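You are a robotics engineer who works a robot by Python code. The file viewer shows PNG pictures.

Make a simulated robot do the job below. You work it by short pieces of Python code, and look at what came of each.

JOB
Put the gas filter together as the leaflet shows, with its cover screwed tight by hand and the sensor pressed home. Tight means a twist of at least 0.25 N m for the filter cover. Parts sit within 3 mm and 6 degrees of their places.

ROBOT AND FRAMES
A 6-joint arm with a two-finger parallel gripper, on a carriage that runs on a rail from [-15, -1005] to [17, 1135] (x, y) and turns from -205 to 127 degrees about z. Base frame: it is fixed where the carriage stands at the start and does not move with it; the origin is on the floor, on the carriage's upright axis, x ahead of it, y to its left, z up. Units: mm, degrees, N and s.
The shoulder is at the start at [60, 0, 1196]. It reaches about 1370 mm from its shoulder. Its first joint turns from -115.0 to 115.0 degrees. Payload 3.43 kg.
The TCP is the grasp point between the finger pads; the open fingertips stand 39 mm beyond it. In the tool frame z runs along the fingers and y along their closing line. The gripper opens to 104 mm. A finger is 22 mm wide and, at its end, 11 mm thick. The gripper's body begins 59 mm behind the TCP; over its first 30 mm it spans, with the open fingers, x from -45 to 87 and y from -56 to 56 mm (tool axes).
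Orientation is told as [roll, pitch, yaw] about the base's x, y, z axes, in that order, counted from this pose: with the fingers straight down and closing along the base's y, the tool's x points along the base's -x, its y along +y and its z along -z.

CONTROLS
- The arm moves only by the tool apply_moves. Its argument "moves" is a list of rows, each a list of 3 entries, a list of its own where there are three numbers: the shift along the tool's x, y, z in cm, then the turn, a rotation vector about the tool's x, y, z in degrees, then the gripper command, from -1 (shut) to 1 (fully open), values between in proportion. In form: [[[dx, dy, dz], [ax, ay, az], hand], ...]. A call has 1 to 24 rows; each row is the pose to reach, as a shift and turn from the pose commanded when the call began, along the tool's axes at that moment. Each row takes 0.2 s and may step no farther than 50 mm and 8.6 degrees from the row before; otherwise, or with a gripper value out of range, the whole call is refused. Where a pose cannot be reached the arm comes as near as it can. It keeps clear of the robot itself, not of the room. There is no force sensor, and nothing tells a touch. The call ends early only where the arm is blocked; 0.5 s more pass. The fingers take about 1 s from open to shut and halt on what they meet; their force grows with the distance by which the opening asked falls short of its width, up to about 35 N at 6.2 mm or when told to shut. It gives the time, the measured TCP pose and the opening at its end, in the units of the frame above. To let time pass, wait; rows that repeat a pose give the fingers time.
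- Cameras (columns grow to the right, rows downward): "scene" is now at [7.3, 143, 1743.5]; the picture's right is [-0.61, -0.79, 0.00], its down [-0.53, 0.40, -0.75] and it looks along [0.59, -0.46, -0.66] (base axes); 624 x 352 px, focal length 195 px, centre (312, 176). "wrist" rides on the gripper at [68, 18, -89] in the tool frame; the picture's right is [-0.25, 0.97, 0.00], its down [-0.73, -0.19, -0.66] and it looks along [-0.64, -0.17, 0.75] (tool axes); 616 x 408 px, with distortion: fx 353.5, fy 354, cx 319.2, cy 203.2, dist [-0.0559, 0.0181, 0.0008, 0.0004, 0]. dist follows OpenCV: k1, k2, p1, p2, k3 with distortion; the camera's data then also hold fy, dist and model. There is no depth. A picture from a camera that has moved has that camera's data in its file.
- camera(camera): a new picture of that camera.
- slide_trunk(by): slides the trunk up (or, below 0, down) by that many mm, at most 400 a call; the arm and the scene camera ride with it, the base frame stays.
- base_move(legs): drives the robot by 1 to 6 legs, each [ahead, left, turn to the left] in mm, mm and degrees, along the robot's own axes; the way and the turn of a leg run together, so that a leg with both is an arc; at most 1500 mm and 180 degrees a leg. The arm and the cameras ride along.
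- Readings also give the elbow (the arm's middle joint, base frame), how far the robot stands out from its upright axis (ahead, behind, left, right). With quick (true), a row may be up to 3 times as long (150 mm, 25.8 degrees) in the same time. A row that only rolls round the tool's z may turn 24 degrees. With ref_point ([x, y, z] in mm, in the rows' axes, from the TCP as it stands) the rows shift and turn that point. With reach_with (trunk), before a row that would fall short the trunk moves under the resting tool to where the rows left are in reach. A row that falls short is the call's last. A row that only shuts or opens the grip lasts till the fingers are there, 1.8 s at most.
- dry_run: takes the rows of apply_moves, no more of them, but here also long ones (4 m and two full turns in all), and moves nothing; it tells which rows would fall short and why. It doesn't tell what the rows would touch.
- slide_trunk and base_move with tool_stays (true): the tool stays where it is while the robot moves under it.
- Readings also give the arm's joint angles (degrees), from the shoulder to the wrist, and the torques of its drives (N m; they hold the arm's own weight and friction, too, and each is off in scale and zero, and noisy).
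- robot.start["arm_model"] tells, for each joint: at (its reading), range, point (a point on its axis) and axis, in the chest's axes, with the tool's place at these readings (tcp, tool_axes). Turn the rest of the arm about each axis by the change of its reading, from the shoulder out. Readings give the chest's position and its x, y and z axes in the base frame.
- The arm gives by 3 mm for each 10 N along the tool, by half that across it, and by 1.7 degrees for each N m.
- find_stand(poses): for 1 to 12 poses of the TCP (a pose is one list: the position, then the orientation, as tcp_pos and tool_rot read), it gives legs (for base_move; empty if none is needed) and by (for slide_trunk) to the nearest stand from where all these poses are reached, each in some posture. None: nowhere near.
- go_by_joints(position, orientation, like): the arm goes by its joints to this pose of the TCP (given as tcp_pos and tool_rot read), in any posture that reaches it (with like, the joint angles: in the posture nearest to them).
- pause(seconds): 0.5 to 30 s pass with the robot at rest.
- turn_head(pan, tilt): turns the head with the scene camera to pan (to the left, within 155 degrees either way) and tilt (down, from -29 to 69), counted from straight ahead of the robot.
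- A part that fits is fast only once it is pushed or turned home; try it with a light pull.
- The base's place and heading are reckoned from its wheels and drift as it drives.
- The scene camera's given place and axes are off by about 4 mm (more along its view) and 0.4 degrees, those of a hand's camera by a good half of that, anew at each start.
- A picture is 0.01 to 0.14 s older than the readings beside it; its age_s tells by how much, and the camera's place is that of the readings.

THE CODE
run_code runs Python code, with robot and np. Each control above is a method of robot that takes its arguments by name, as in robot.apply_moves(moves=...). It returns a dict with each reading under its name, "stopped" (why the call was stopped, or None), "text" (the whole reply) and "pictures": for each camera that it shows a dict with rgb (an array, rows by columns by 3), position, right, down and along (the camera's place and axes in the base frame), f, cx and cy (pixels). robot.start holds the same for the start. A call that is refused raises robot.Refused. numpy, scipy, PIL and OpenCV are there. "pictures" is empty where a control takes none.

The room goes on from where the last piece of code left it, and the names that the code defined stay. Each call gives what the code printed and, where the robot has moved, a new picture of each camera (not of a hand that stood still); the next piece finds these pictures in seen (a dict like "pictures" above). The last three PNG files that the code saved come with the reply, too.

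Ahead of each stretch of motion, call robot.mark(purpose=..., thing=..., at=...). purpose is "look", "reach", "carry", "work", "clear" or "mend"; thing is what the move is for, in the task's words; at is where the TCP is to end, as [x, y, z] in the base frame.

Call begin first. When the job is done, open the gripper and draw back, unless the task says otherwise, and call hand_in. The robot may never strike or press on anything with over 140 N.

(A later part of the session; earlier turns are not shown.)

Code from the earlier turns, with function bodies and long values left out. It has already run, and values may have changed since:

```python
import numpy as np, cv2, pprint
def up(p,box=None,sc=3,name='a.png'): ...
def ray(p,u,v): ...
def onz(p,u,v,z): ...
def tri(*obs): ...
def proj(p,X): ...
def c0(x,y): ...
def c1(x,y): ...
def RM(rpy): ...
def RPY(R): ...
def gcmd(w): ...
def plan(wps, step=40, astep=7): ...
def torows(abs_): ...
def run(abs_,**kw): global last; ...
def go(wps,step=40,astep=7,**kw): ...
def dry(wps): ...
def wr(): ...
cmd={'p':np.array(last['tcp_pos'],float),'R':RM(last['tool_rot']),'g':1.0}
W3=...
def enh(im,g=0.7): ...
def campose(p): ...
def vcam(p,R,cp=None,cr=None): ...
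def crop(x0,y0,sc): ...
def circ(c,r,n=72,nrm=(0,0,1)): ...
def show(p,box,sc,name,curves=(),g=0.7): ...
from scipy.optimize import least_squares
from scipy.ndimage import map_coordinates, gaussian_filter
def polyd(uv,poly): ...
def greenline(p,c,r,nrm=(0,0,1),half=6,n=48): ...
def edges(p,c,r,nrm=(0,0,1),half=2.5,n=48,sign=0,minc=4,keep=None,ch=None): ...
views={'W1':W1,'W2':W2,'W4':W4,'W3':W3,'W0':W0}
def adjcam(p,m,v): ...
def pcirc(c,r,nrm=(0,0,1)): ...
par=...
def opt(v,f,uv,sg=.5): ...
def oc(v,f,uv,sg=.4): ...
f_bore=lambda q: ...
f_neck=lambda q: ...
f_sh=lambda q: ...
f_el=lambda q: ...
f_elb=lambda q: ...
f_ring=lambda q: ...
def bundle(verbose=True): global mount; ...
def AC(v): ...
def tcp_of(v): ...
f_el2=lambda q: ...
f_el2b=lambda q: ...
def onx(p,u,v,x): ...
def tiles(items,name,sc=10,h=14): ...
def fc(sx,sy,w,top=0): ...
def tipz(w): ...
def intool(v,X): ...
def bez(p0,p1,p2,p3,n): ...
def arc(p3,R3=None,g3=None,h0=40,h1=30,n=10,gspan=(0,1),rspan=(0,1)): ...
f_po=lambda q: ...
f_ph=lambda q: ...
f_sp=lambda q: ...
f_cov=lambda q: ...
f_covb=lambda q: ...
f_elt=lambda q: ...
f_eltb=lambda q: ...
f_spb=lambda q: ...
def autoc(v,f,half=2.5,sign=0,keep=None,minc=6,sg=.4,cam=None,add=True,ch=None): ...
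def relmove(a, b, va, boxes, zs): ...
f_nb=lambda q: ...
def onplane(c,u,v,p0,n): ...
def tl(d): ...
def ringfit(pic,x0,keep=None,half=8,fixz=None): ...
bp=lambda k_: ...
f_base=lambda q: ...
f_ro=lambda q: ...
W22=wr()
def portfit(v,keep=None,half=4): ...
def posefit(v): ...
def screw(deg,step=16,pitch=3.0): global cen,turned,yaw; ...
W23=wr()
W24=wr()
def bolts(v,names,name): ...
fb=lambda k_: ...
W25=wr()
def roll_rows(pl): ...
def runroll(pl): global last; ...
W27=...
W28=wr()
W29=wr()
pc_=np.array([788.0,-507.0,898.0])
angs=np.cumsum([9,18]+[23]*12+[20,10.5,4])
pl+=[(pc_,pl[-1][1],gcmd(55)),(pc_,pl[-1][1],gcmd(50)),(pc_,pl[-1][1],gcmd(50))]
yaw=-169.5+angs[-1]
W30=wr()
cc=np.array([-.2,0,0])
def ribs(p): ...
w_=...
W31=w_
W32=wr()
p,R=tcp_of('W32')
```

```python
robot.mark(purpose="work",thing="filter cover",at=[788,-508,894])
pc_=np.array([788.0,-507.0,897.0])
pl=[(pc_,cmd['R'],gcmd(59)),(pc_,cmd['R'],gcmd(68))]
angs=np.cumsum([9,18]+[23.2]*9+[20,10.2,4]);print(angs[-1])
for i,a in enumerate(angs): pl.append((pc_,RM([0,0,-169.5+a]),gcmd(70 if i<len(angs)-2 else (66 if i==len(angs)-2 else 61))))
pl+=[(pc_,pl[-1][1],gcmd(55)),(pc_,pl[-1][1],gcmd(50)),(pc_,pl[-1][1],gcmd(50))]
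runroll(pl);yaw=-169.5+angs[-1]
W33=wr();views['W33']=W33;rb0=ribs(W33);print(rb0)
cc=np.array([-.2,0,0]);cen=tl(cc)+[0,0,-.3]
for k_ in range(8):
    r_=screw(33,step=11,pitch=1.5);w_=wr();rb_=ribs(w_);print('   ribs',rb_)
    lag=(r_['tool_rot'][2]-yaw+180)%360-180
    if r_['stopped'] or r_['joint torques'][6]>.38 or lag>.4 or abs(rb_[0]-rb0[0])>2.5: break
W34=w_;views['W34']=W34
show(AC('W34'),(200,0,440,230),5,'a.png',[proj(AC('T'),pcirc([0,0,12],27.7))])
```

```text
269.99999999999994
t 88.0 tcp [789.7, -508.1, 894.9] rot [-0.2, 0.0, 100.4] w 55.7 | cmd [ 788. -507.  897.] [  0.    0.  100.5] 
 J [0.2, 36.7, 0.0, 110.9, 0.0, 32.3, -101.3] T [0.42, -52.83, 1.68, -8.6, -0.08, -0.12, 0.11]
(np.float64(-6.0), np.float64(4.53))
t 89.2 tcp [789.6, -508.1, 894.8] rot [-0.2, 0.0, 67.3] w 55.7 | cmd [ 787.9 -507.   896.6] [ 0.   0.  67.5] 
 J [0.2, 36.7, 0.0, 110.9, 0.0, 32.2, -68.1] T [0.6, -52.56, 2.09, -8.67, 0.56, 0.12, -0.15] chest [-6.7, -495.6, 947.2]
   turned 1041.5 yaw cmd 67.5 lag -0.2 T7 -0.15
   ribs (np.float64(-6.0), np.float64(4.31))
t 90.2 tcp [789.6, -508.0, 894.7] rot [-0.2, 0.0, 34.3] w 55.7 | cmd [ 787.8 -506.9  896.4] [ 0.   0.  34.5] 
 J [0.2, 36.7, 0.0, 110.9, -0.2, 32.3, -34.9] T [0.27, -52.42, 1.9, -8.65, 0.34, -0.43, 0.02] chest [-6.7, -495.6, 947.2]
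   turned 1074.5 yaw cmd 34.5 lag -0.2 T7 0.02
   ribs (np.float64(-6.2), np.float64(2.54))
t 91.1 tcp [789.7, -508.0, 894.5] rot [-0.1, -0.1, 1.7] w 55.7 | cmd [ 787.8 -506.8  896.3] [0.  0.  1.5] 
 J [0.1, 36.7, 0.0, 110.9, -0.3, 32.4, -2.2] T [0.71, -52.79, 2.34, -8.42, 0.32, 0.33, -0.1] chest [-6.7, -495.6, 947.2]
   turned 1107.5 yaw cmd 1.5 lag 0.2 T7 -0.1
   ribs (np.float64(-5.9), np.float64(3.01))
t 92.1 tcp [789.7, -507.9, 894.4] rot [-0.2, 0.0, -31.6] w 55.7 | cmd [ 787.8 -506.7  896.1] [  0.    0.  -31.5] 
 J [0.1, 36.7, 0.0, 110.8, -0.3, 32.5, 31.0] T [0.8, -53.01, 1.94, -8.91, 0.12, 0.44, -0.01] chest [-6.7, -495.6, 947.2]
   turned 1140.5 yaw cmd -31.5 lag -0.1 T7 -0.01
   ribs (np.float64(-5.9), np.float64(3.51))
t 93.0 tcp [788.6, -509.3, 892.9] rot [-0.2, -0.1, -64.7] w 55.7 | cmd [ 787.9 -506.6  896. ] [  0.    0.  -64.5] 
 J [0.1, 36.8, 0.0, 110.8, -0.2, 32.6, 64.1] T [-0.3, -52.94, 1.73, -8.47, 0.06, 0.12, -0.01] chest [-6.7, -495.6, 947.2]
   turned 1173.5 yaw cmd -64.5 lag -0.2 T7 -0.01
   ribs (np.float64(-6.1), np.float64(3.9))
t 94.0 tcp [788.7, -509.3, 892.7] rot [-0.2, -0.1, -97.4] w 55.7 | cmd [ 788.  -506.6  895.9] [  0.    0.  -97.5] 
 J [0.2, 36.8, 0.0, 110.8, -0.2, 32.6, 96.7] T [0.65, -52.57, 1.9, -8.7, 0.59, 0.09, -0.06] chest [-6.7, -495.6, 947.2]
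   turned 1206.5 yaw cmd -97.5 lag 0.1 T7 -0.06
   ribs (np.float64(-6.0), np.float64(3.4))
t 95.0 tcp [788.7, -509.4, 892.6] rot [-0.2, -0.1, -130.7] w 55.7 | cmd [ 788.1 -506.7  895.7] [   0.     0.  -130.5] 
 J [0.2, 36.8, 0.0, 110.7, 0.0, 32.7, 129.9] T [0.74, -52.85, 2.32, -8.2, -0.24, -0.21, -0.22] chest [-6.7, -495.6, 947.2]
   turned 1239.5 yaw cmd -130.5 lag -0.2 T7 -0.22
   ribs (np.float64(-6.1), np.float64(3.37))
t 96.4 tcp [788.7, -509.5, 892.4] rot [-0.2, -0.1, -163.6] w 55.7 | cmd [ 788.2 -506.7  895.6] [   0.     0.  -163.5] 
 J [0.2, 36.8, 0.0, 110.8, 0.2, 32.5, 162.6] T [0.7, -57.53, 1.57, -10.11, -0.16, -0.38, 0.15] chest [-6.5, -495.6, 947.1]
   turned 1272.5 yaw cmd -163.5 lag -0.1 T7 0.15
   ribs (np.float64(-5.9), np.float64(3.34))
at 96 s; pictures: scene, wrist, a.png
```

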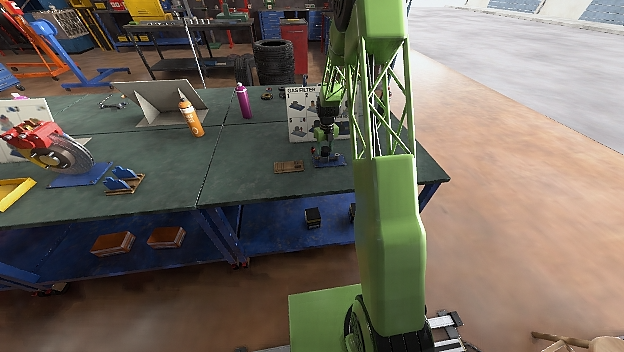

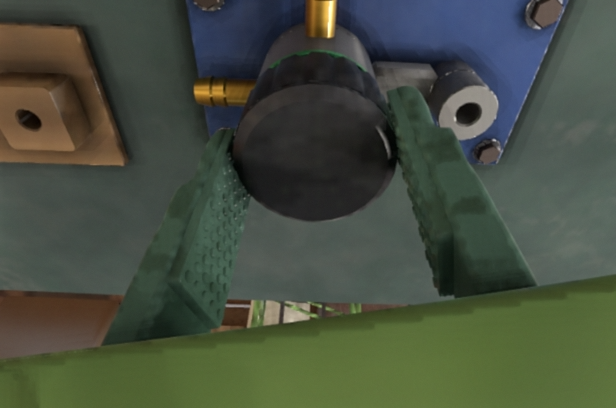

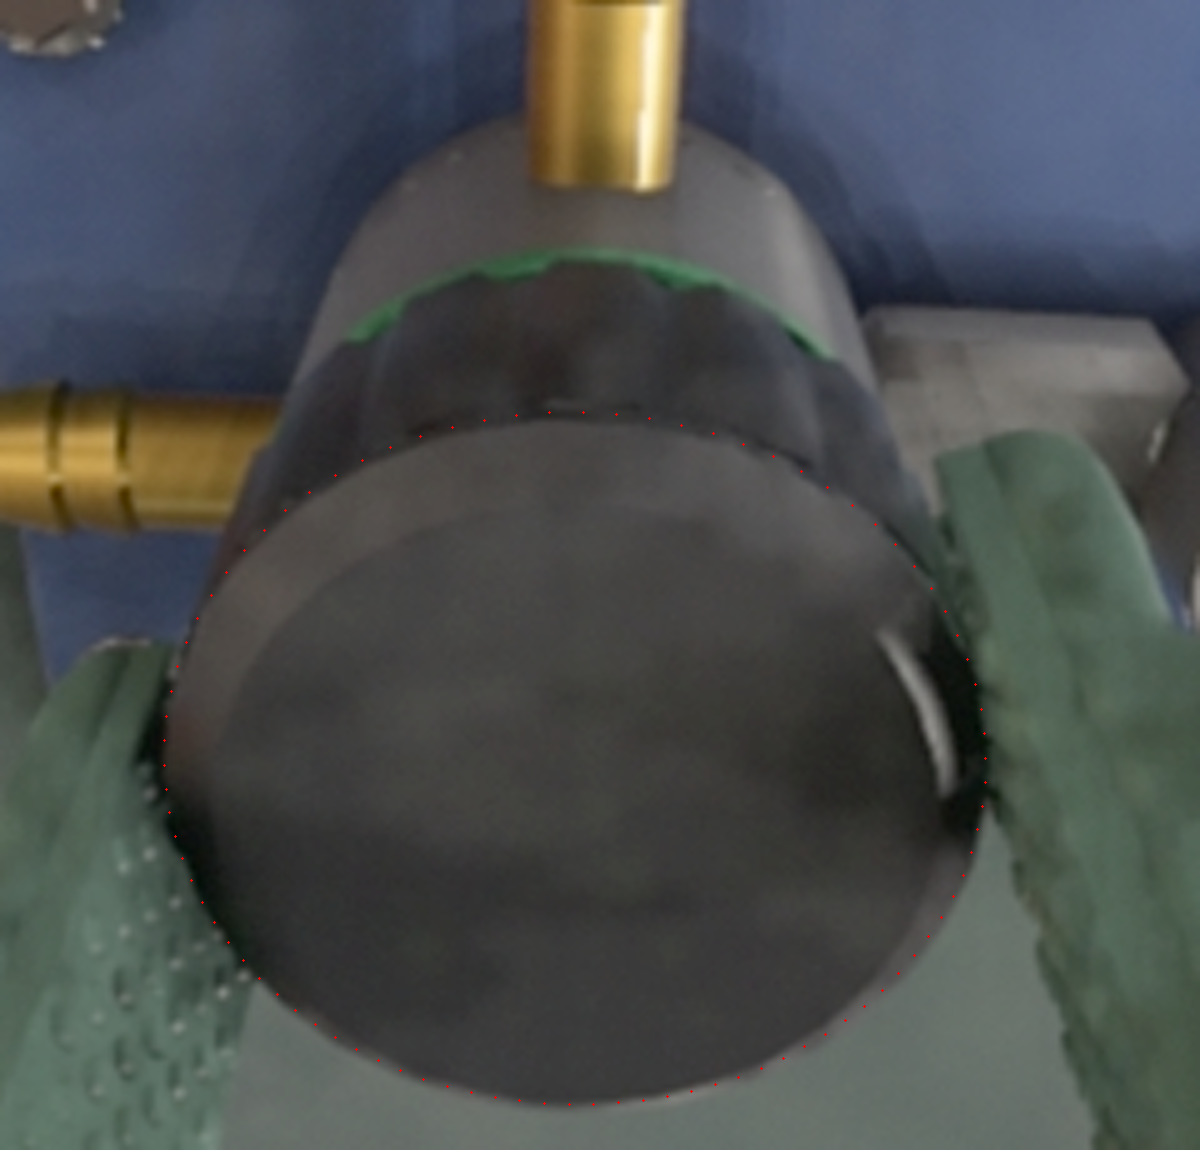

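```python
portfit('W34');portfit('W27',keep=lambda q:q[1]>4)
def coverz(v):
    c=AC(v);z=884.
    p,R=tcp_of(v)
    # far edge of the flat top, against the lighter background
    zs=[]
    for it in range(2):
        e=edges(c,[*par['ax'],z],25.0,half=5,n=90,sign=1,minc=8,keep=lambda q:q[1]>205)
        o=least_squares(lambda x:polyd(e,proj(c,pcirc([*par['ax'],x[0]],25.0))),[z],loss='soft_l1',f_scale=.4);z=o.x[0]
    return z,len(e),p
for v in('W22','W23','W25','W27','W29','W32','W34'): print(v,coverz(v))
show(AC('W34'),(240,10,400,110),8,'a.png',[f_sh(par),pcirc([*par['ax'],852.9],27),f_base(par)])
S=robot.camera(camera='scene')['pictures']['scene'];show(S,(295,125,355,180),16,'b.png')
up(enh(W3['rgb'][::-1,::-1],.8),(180,238,250,300),16,'c.png')
```

```text
W22 (np.float64(884.0), 0, array([ 787.5, -507.2,  897.9]))
W23 (np.float64(884.0), 0, array([ 788.1, -508. ,  897.8]))
W25 (np.float64(884.0), 0, array([ 787.8, -507.2,  897.4]))
W27 (np.float64(884.0), 0, array([ 788. , -507.3,  896.9]))
W29 (np.float64(887.6478763583455), 23, array([ 787.8, -507.1,  895.7]))
W32 (np.float64(885.8443769936302), 23, array([ 787.2, -507.4,  894.5]))
W34 (np.float64(885.1355452107225), 24, array([ 787.5, -507.3,  893.7]))
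at 96 s; pictures: a.png, b.png, c.png
```

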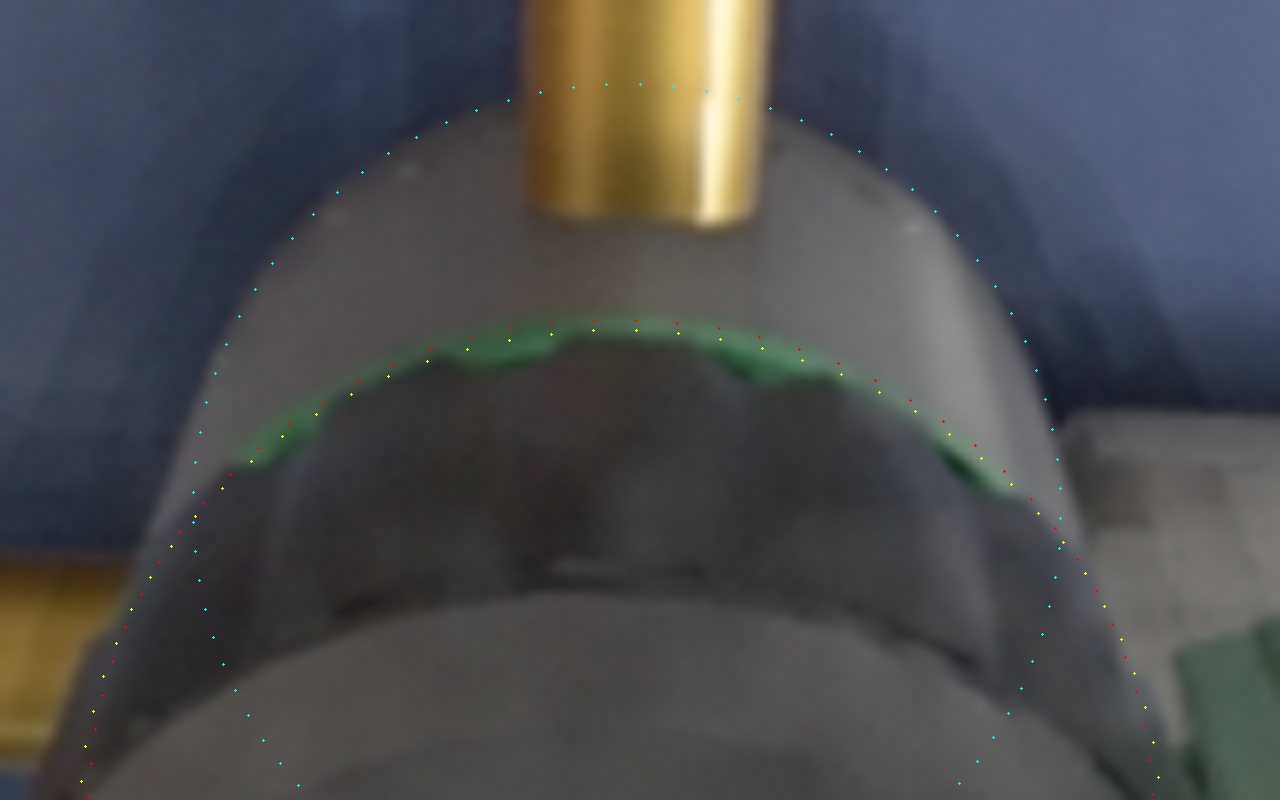

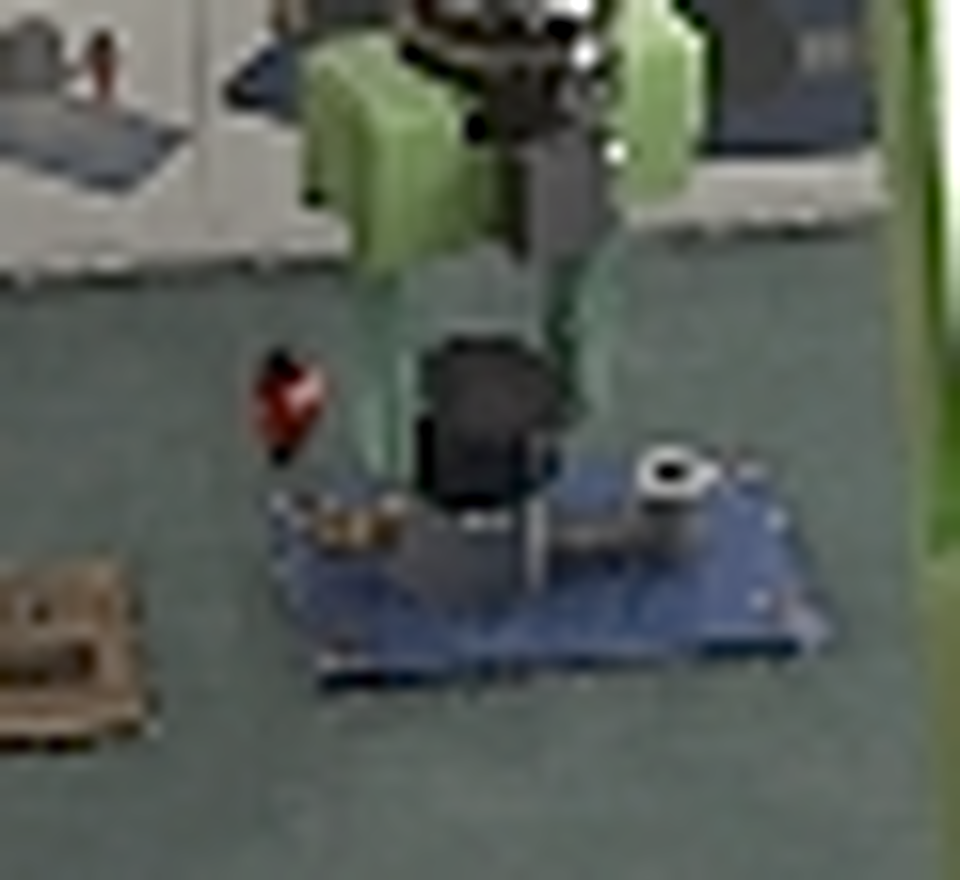

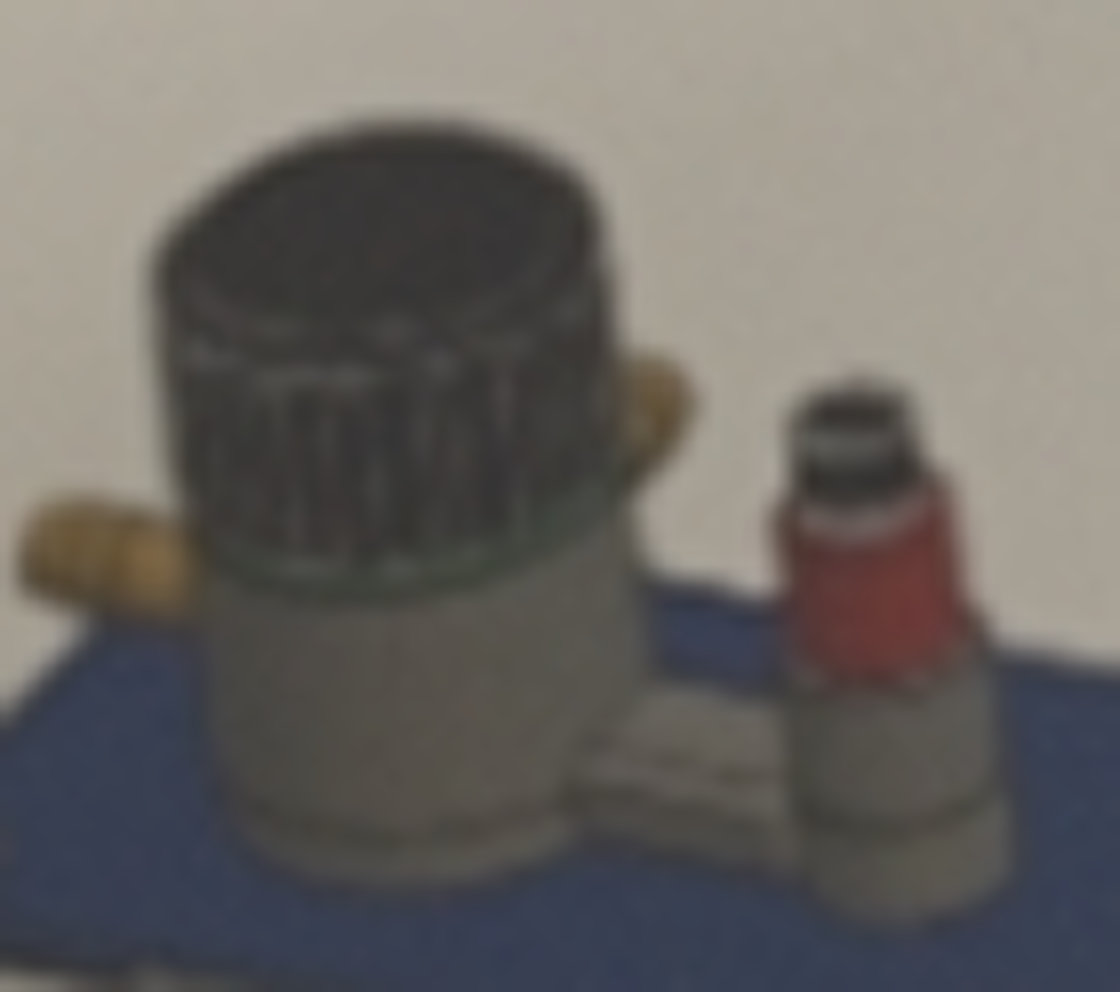

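```python
robot.mark(purpose="work",thing="filter cover",at=[788,-508,893])
pc_=np.array([788.0,-506.8,895.6]);y0=yaw
pl=[(pc_,cmd['R'],gcmd(59)),(pc_,cmd['R'],gcmd(68))]
angs=np.cumsum([9,18]+[23.2]*9+[20,10.2,4]);print(angs[-1])
for i,a in enumerate(angs): pl.append((pc_,RM([0,0,y0+a]),gcmd(70 if i<len(angs)-2 else (66 if i==len(angs)-2 else 61))))
pl+=[(pc_,pl[-1][1],gcmd(55)),(pc_,pl[-1][1],gcmd(50)),(pc_,pl[-1][1],gcmd(50))]
runroll(pl);yaw=y0+angs[-1]
W35=wr();views['W35']=W35;rb0=ribs(W35);print(rb0)
cc=np.array([-.2,0,0]);cen=tl(cc)+[0,0,-.5]
for k_ in range(8):
    r_=screw(33,step=11,pitch=1.5);w_=wr();rb_=ribs(w_);print('   ribs',rb_)
    lag=(r_['tool_rot'][2]-yaw+180)%360-180
    if r_['stopped'] or r_['joint torques'][6]>.38 or lag>.4 or abs(rb_[0]-rb0[0])>2.5: break
W36=w_;views['W36']=W36
show(AC('W36'),(200,0,440,230),5,'a.png',[proj(AC('T'),pcirc([0,0,12],27.7))])
```

```text
269.99999999999994
t 102.5 tcp [787.8, -507.1, 892.8] rot [-0.2, 0.1, 106.6] w 55.7 | cmd [ 788.  -506.8  895.6] [  0.    0.  106.5] 
 J [0.1, 36.7, 0.0, 111.0, 0.1, 32.2, -107.5] T [0.39, -53.15, 1.86, -8.55, 0.02, 0.09, 0.08]
(np.float64(-6.0), np.float64(3.75))
t 103.5 tcp [788.3, -507.1, 892.6] rot [0.0, 0.0, 73.4] w 55.7 | cmd [ 787.9 -506.8  895. ] [ 0.   0.  73.5] 
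 J [0.1, 36.8, 0.0, 110.9, 0.0, 32.2, -74.2] T [0.7, -52.53, 1.97, -9.98, 0.47, -0.45, -0.34] chest [-6.8, -495.5, 947.1]
   turned 1305.5 yaw cmd 73.5 lag -0.1 T7 -0.34
   ribs (np.float64(-6.4), np.float64(2.7))
t 104.4 tcp [788.7, -508.3, 893.2] rot [-0.2, 0.0, 40.3] w 55.7 | cmd [ 787.8 -506.7  894.8] [ 0.   0.  40.5] 
 J [0.1, 36.8, 0.0, 110.9, -0.2, 32.2, -41.0] T [0.24, -50.33, 2.01, -5.68, -0.01, 1.13, -0.05] chest [-6.6, -495.6, 947.2]
   turned 1338.5 yaw cmd 40.5 lag -0.2 T7 -0.05
   ribs (np.float64(-6.6), np.float64(1.94))
t 105.3 tcp [788.9, -508.7, 893.1] rot [-0.2, -0.1, 7.4] w 55.7 | cmd [ 787.7 -506.6  894.7] [0.  0.  7.5] 
 J [0.1, 36.8, 0.0, 110.8, -0.3, 32.3, -8.0] T [-0.02, -50.23, 1.85, -5.99, 0.07, 1.05, 0.01] chest [-6.7, -495.6, 947.2]
   turned 1371.5 yaw cmd 7.5 lag -0.1 T7 0.01
   ribs (np.float64(-5.8), np.float64(1.48))
t 106.2 tcp [790.3, -508.0, 892.2] rot [-0.2, -0.1, -25.7] w 55.7 | cmd [ 787.8 -506.5  894.5] [  0.    0.  -25.5] 
 J [0.1, 36.8, 0.0, 110.8, -0.4, 32.4, 25.2] T [-2.27, -51.25, 1.86, -6.5, 0.39, 0.53, -0.07] chest [-6.7, -495.7, 947.2]
   turned 1404.5 yaw cmd -25.5 lag -0.2 T7 -0.07
   ribs (np.float64(-5.8), np.float64(2.01))
t 107.1 tcp [790.0, -508.4, 892.1] rot [-0.2, -0.1, -58.4] w 55.7 | cmd [ 787.8 -506.4  894.4] [  0.    0.  -58.5] 
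 J [0.2, 36.8, 0.0, 110.8, -0.4, 32.4, 58.1] T [-2.94, -50.71, 1.82, -6.42, 0.63, 0.9, 0.19] chest [-6.7, -495.7, 947.2]
   turned 1437.5 yaw cmd -58.5 lag 0.1 T7 0.19
   ribs (np.float64(-5.9), np.float64(2.65))
t 108.1 tcp [789.0, -508.7, 892.8] rot [0.0, -0.1, -91.2] w 54.8 | cmd [ 787.9 -506.4  894.3] [  0.    0.  -91.5] 
 J [0.1, 36.8, 0.0, 110.9, -0.2, 32.3, 90.6] T [1.16, -52.86, 1.6, -8.23, 0.51, -0.09, 0.09] chest [-6.8, -495.5, 947.2]
   turned 1470.5 yaw cmd -91.5 lag 0.3 T7 0.09
   ribs (np.float64(9.7), np.float64(3.97))
at 108 s; pictures: scene, wrist, a.png
```

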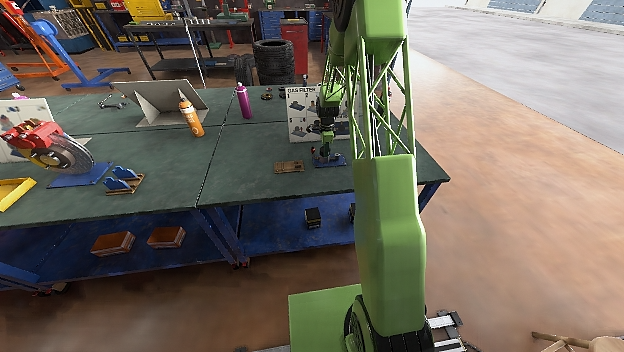

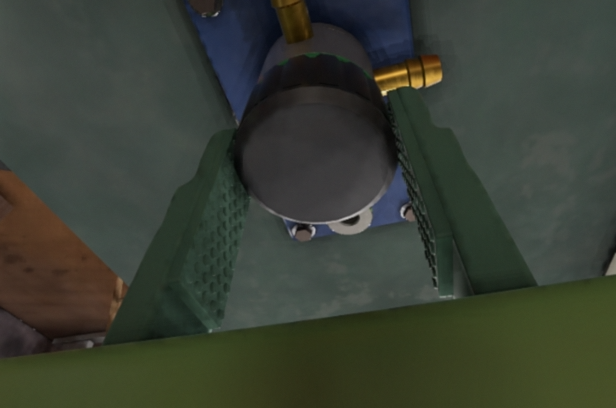

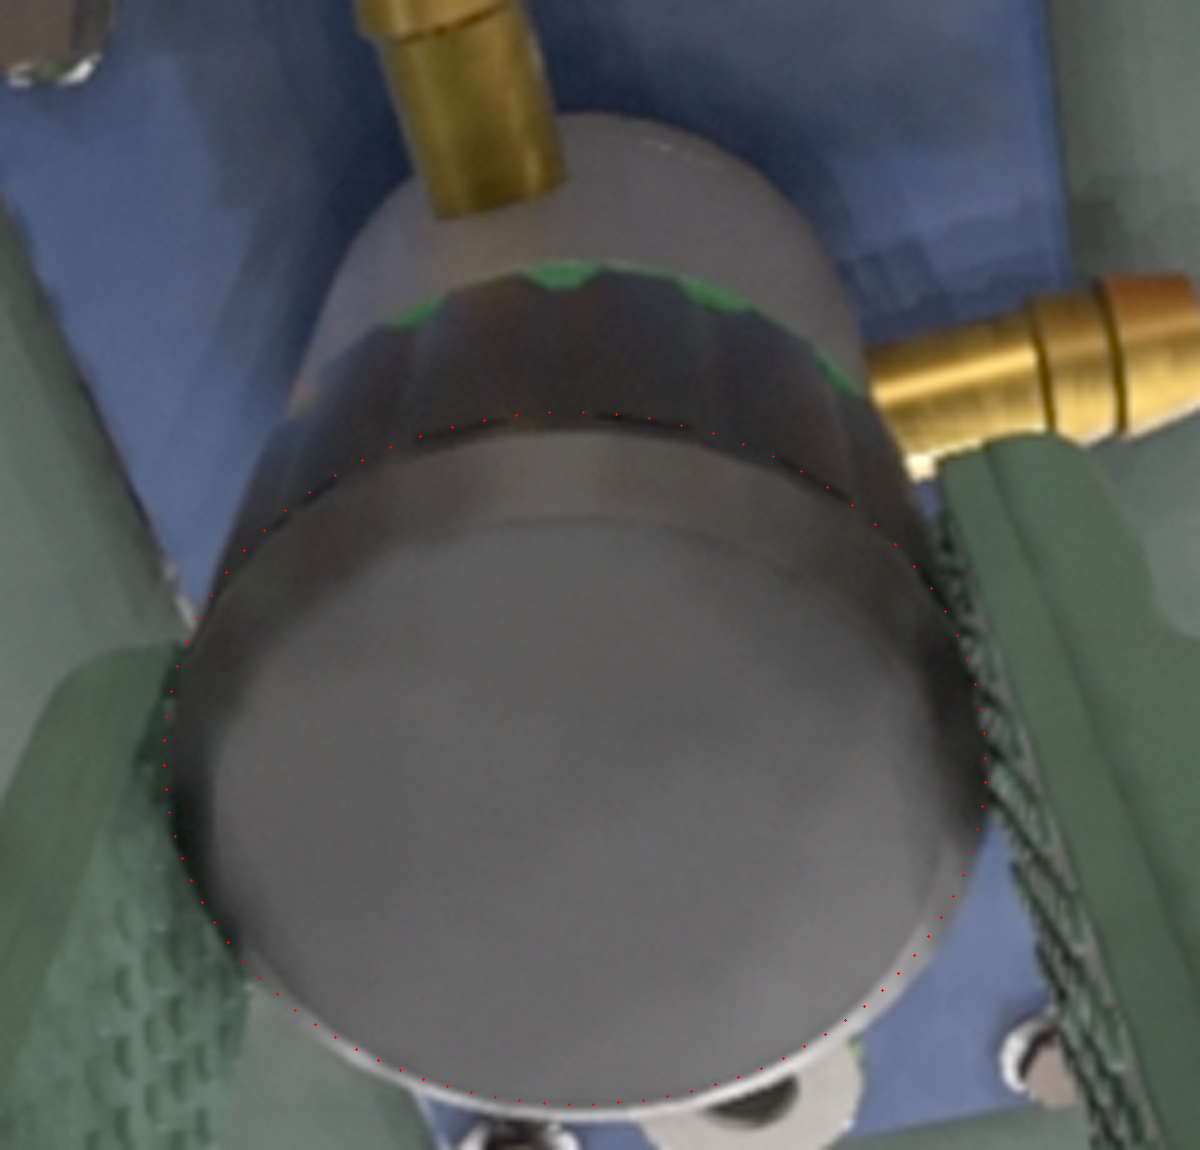

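```python
cmd['g']=gcmd(46)
r_=screw(4,step=2,pitch=0)
W37=wr();views['W37']=W37;print(ribs(W36),ribs(W37))
show(AC('W37'),(200,0,440,230),5,'a.png',[proj(AC('T'),pcirc([0,0,12],27.7))])
```

```text
t 108.8 tcp [789.0, -508.6, 892.8] rot [0.0, -0.2, -93.5] w 54.8 | cmd [ 788.  -506.4  894.3] [  0.    0.  -95.5] 
 J [0.1, 36.8, 0.0, 110.9, -0.2, 32.3, 93.0] T [1.48, -52.71, 1.58, -8.13, 0.92, -0.03, 1.09] chest [-6.7, -495.6, 947.2]
   turned 1474.5 yaw cmd -95.5 lag 2.0 T7 1.09
(np.float64(9.7), np.float64(3.97)) (np.float64(10.7), np.float64(3.51))
at 109 s; pictures: scene, wrist, a.png
```

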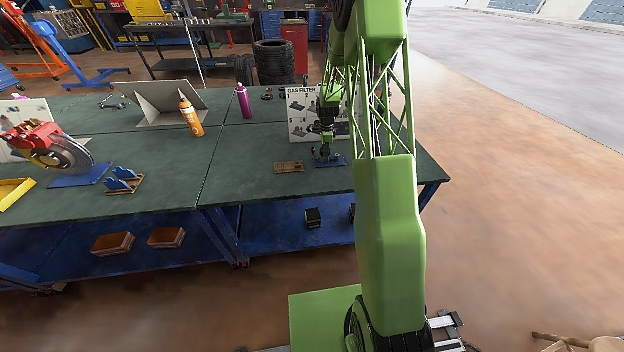

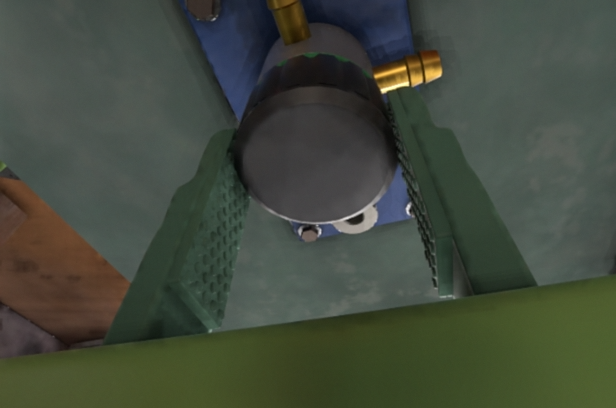

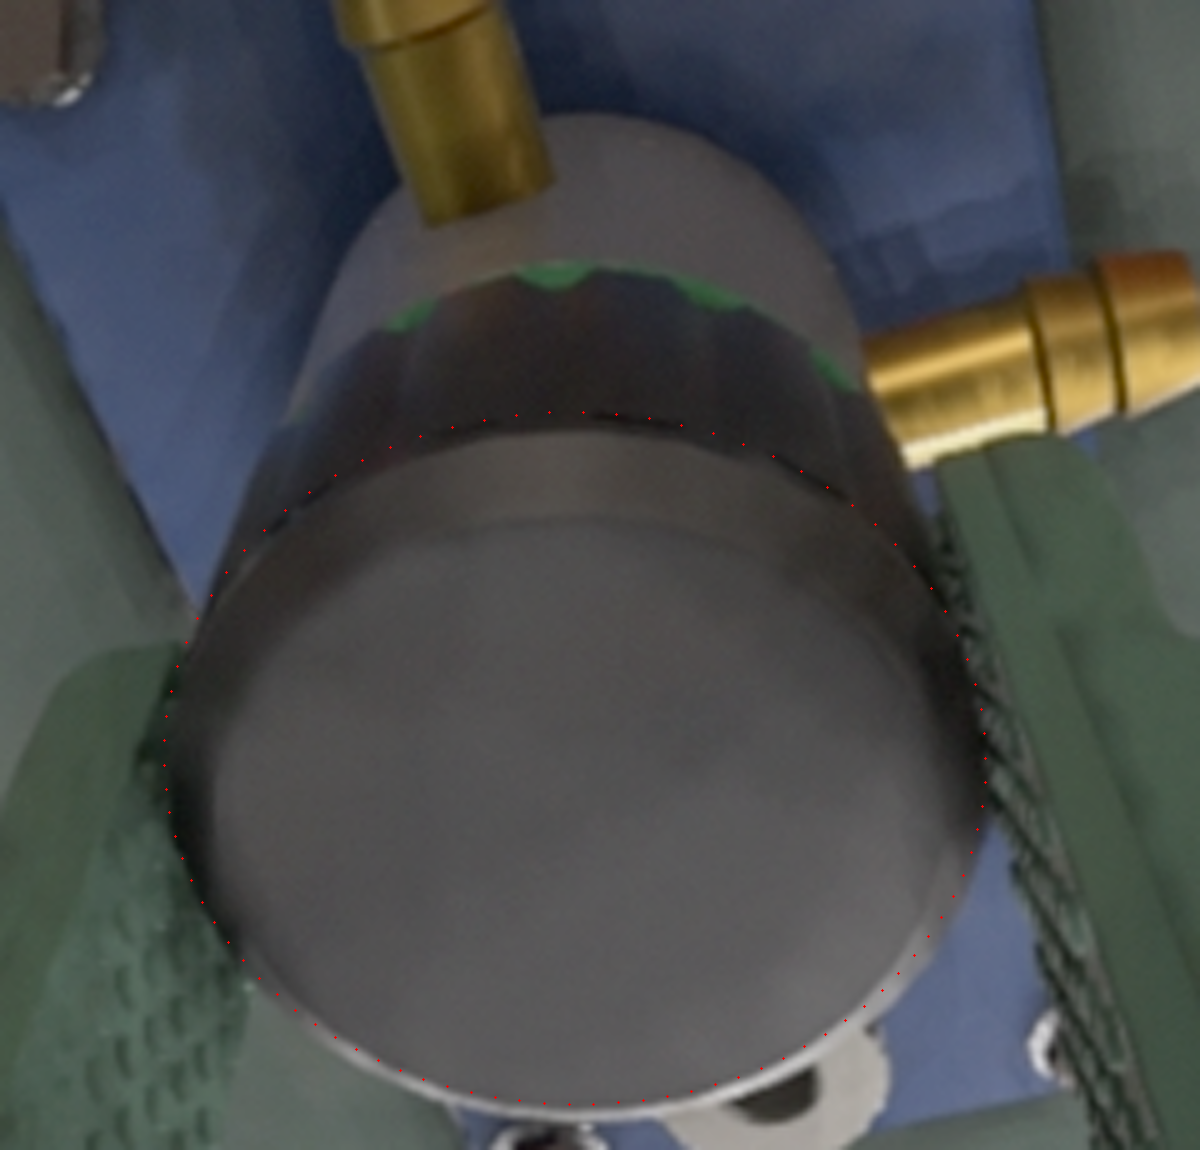

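```python
k11=crop(330,100,7);k17=crop(380,85,9);k21=crop(70,0,8)
par.update(sen=[862.,-456.],zs1=[848.],zs2=[838.],zs3=[816.],rs1=[8.5],rs2=[11.5],rs0=[6.5],rst=[4.5])
f_s0=lambda q:pcirc([*q['sen'],q['zs1'][0]],q['rs0'][0]);f_s1=lambda q:pcirc([*q['sen'],q['zs1'][0]],q['rs1'][0]);f_s2=lambda q:pcirc([*q['sen'],q['zs2'][0]],q['rs2'][0]);f_s3=lambda q:pcirc([*q['sen'],q['zs3'][0]],q['rs2'][0]);f_st=lambda q:pcirc([*q['sen'],q['zt'][0]],q['rst'][0])
print(tri((AC('W11'),*k11(411,765)),(AC('W17'),*k17(390,905)),(AC('W21'),*k21(265,108))))
X,_=tri((AC('W11'),*k11(411,765)),(AC('W17'),*k17(390,905)),(AC('W21'),*k21(265,108)));par['sen']=X[:2];par['zs1']=X[2:];par['zs2']=X[2:]-11
oc('W11',f_s0,[k11(*q) for q in[(342,778),(365,738),(420,720),(470,742),(480,775),(445,815),(400,822),(358,805)]],.5)
oc('W17',f_s0,[k17(*q) for q in[(303,922),(330,868),(395,843),(460,855),(482,895),(445,955),(375,980),(325,962)]],.5)
oc('W21',f_s0,[k21(*q) for q in[(135,50),(150,125),(190,195),(240,240),(310,252),(370,230),(397,160),(372,70),(325,10)]],.5)
oc('W21',f_s1,[k21(*q) for q in[(102,50),(120,140),(165,215),(230,268),(320,288),(400,260),(438,170),(420,70)]],.5)
oc('W17',f_s1,[k17(*q) for q in[(272,925),(300,975),(370,998),(460,970),(505,885),(400,820),(310,850)]],.6)
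oc('W11',f_s2,[k11(*q) for q in[(272,690),(295,635),(345,597),(400,585),(465,602),(512,660)]],.6)
oc('W17',f_s2,[k17(*q) for q in[(200,830),(222,760),(290,690),(380,663),(460,685),(515,770)]],.6)
oc('W21',f_s2,[k21(*q) for q in[(470,282),(545,250),(592,170),(600,80),(580,10)]],.6)
oc('W11',f_s3,[k11(*q) for q in[(252,560),(280,505),(330,476),(390,470),(445,490),(475,525)]],.6)
oc('W17',f_s3,[k17(*q) for q in[(153,660),(185,590),(250,540),(320,527),(390,540),(435,575)]],.6)
oc('W21',f_s3,[k21(*q) for q in[(728,30),(715,100),(680,155)]],.6)
oc('W11',f_st,[k11(*q) for q in[(305,470),(325,447),(355,440),(385,452)]],.6)
oc('W17',f_st,[k17(*q) for q in[(212,545),(240,513),(275,503),(305,515)]],.6)
bundle(False)
for k_ in('sen','zs1','zs2','zs3','rs0','rs1','rs2','rst','zt','port','rh','rp','ax'): print(k_,np.round(par[k_],2).tolist())
cs=lambda:[f_s1(par),f_s2(par),f_s3(par),f_st(par)]
show(AC('W17'),(385,125,450,205),10,'a.png',cs());show(AC('W3'),(435,0,495,40),14,'b.png',cs());show(AC('W2'),(465,270,505,305),16,'c.png',cs())
```

```text
(array([ 861.5, -456.3,  845.4]), [0.4, 0.3, 0.1])
sen [861.29, -456.68]
zs1 [846.42]
zs2 [833.85]
zs3 [815.34]
rs0 [6.09]
rs1 [7.87]
rs2 [11.0]
rst [4.17]
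zt [800.52]
port [786.93, -574.03, 840.49]
rh [5.59]
rp [12.76]
ax [788.03, -508.03]
at 109 s; pictures: a.png, b.png, c.png
```

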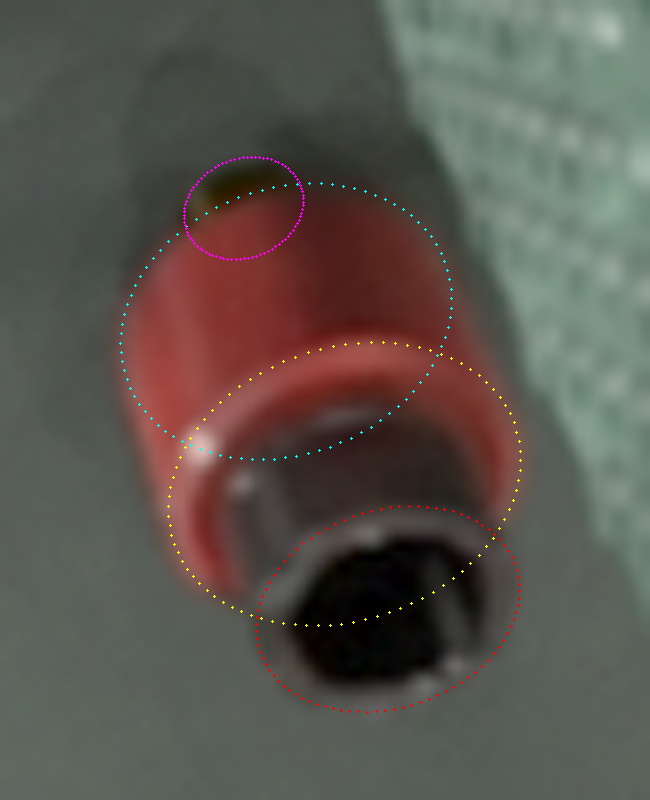

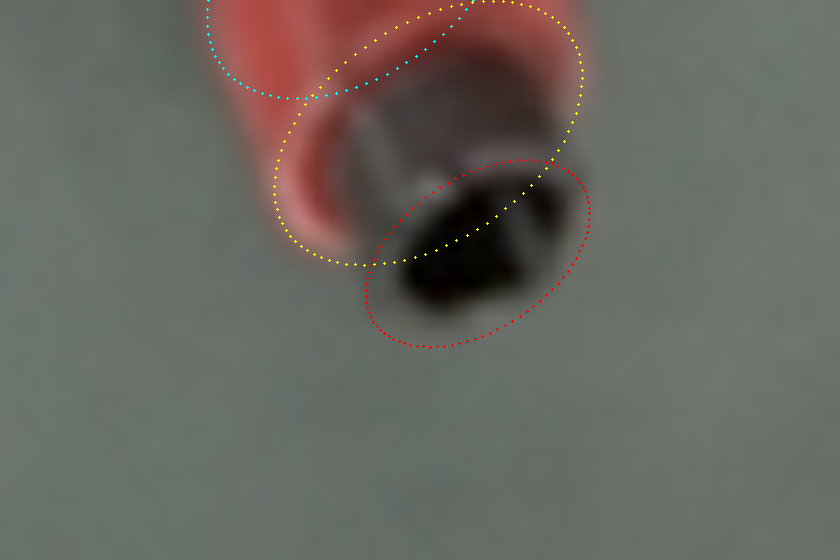

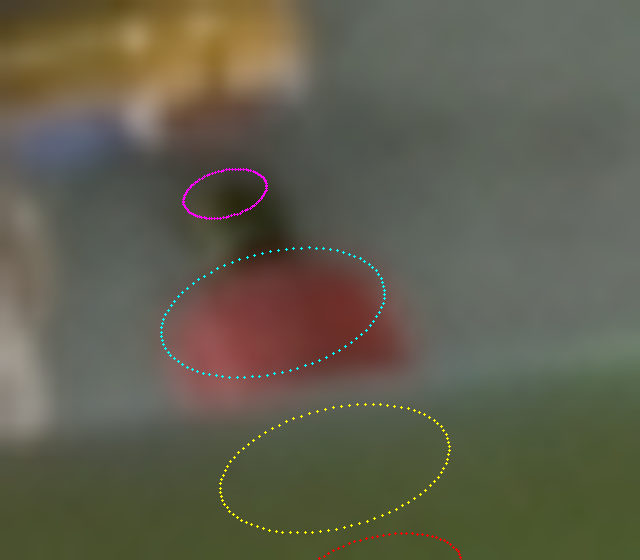

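```python
robot.mark(purpose="clear",thing="filter cover",at=[788,-508,925])
b=np.array([788,-506.8,895.]);Ry=RM([0,0,-94.5])
pl=[(b,RM([0,0,-95]),gcmd(57)),(b,Ry,gcmd(63)),(b+[0,0,2],Ry,gcmd(68)),(b+[0,0,15],Ry,gcmd(68)),(b+[0,0,31],Ry,gcmd(68))]
run(pl)
W38=wr();views['W38']=W38
off=np.array([0.3,-1.,-2.2])
robot.mark(purpose="reach",thing="sensor",at=[861,-457,882])
pl=arc(np.array([861.3,-456.7,882])-off,[0.15,0,-90],gcmd(42),h0=18,h1=60,n=8,gspan=(.2,.9))
print(np.array([p for p,_,_ in pl]))
run(pl);W39=wr();views['W39']=W39
show(AC('W39'),(260,40,380,160),9,'a.png',cs())
show(AC('W38'),(220,0,420,190),6,'b.png',[f_sh(par)])
```

```text
t 110.2 tcp [790.0, -507.8, 925.0] rot [0.1, 0.0, -94.4] w 68.4 | cmd [ 788.  -506.8  926. ] [  0.    0.  -94.5] 
 J [0.1, 34.8, 0.0, 109.8, -0.2, 35.3, 93.9] T [-0.39, -51.84, 2.0, -8.7, 0.09, -0.04, 0.13] chest [-6.7, -495.6, 947.1]
[[ 789.2 -506.   929.8]
 [ 795.2 -501.8  934.1]
 [ 807.6 -493.1  936.5]
 [ 824.5 -481.2  934.4]
 [ 841.4 -469.4  926.2]
 [ 853.8 -460.7  912.6]
 [ 859.8 -456.5  896.8]
 [ 861.  -455.7  884.2]]
t 112.2 tcp [860.8, -456.5, 882.1] rot [0.2, -0.3, -90.2] w 42.4 | cmd [ 861.  -455.7  884.2] [  0.2   0.  -90. ] 
 J [-3.6, 41.5, 0.0, 100.9, -0.5, 37.5, 93.6] T [-0.16, -56.96, 1.71, -9.2, 0.1, -0.07, 0.21] chest [-6.8, -495.6, 947.2]
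at 112 s; pictures: scene, wrist, a.png, b.png
```

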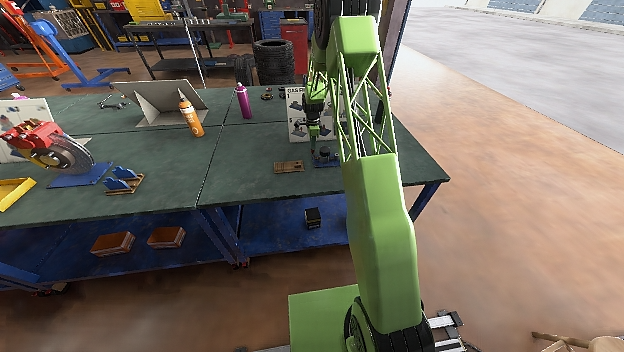

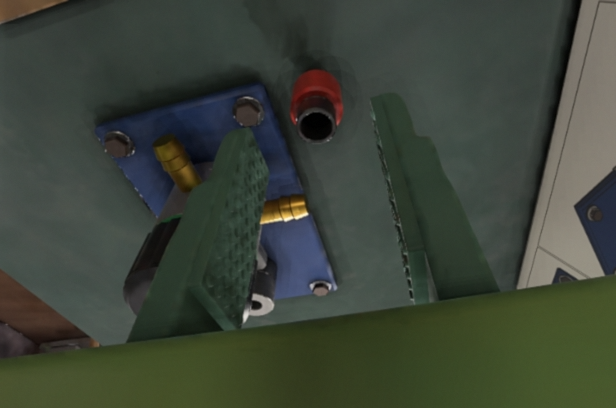

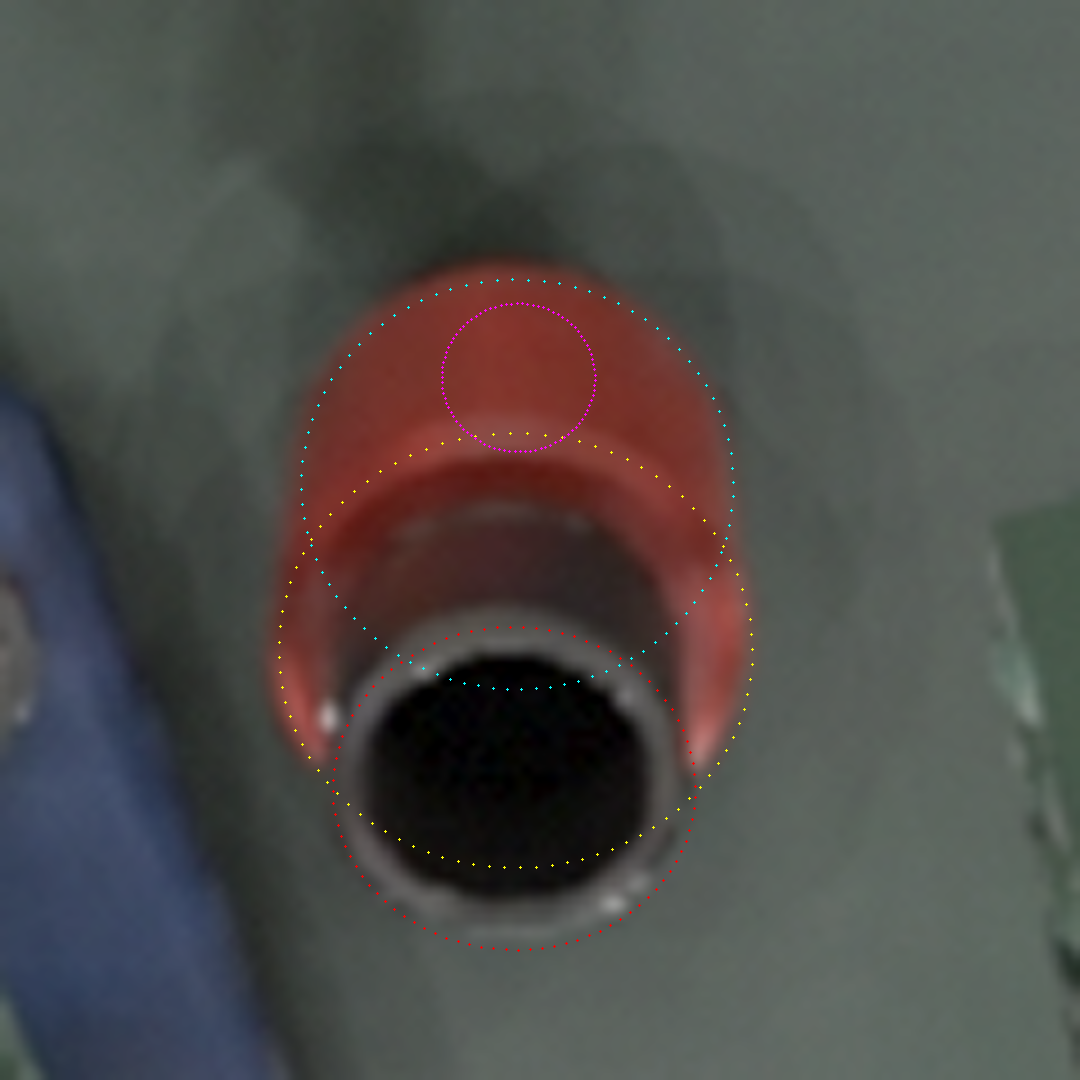

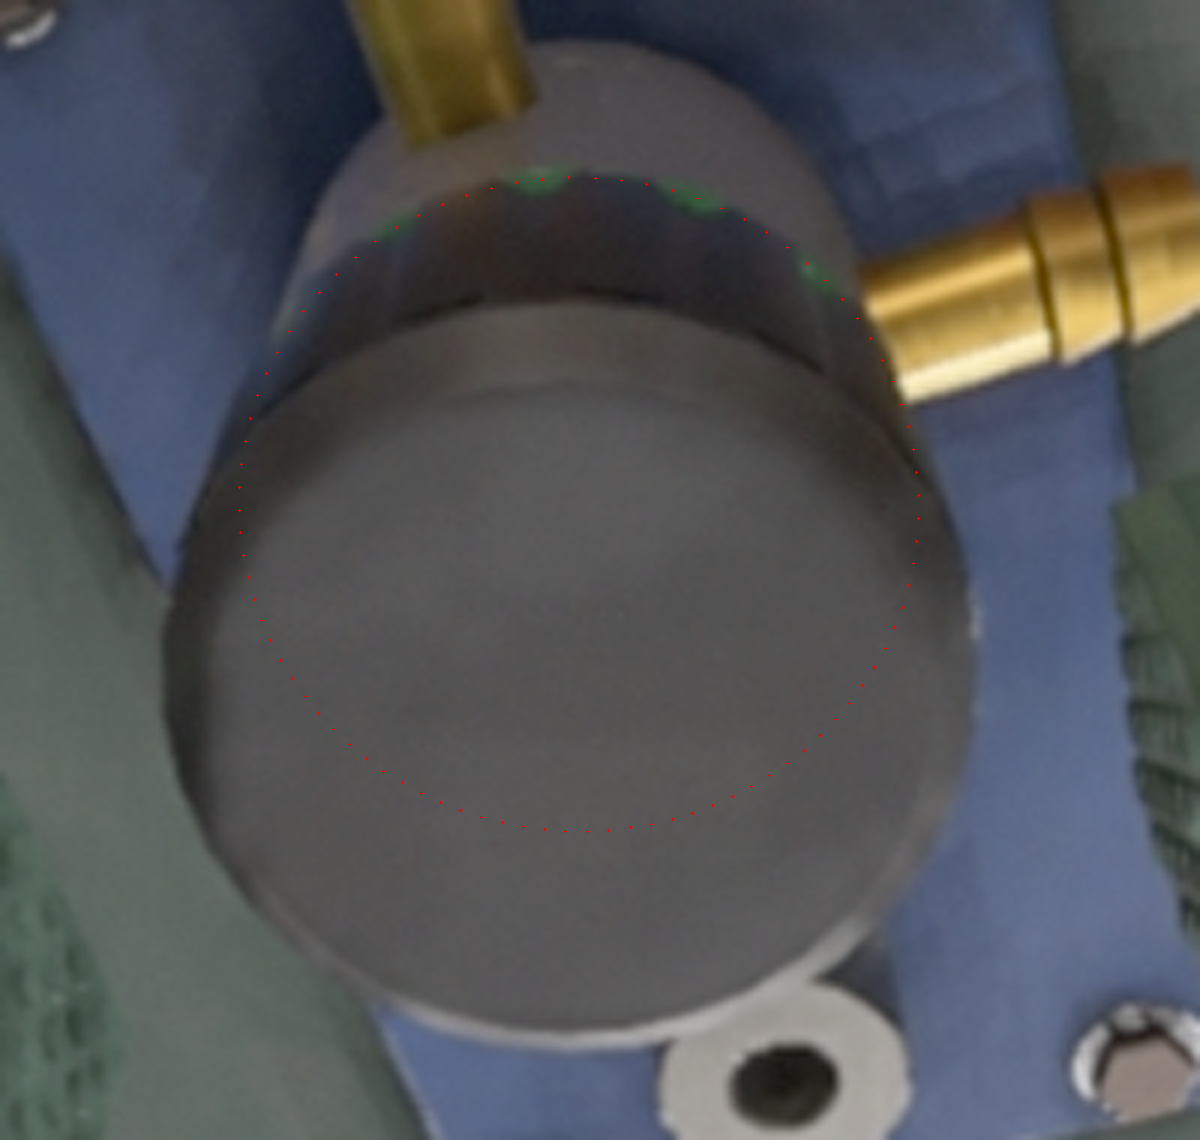

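```python
k=crop(260,40,9)
oc('W39',f_s0,[k(*q) for q in[(365,775),(385,705),(440,665),(505,652),(580,668),(635,718),(650,785),(620,860),(520,903),(410,868)]],.5)
oc('W39',f_s1,[k(*q) for q in[(335,780),(400,645),(505,607),(620,650),(690,790),(630,905),(510,938),(390,890)]],.7)
oc('W39',f_s2,[k(*q) for q in[(266,650),(285,735),(400,445),(505,412),(620,445),(757,630),(735,730)]],.7)
oc('W39',f_s3,[k(*q) for q in[(305,400),(350,325),(420,275),(505,256),(590,275),(665,325),(715,400)]],.6)
bundle(False)
bolts('W39',['bfl','bnl','bfr'],'a.png')
for k_ in('sen','zs1','zs2','zs3','rs2'): print(k_,np.round(par[k_],2).tolist())
it=intool('W39',[*par['sen'],825.]);print(it,tcp_of('W39')[0])
robot.mark(purpose="reach",thing="sensor",at=[861,-457,843])
p39,_=tcp_of('W39');dl=np.array([*par['sen'],843.3])-p39;print(dl)
b=cmd['p']+dl
go([(b+[0,0,30],None,gcmd(41),1),(b+[0,0,18],None,gcmd(39),1),(b+[0,0,7],None,gcmd(37),1),(b+[0,0,1.5],None,gcmd(35),1),(b,None,gcmd(34),1)])
W40=wr();views['W40']=W40
show(AC('W40'),(250,80,390,230),7,'b.png',cs())
```

```text
W39 [array([247., 115.]), array([115.5, 147.3]), array([320.5, 290.5])]
sen [861.4, -456.53]
zs1 [846.34]
zs2 [834.02]
zs3 [815.32]
rs2 [11.13]
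[ 0.7  0.5 56.4] [ 860.9 -457.   881.4]
[  0.5   0.4 -38.1]
t 113.5 tcp [862.0, -458.2, 843.0] rot [0.1, 0.0, -90.1] w 33.6 | cmd [ 861.5 -455.3  846.1] [  0.2   0.  -90. ] 
 J [-3.5, 43.9, 0.0, 101.6, -0.1, 34.4, 93.0] T [0.51, -58.86, 2.03, -9.26, -0.05, -0.05, 0.14] chest [-6.7, -495.6, 947.2]
at 114 s; pictures: scene, wrist, a.png, b.png
```

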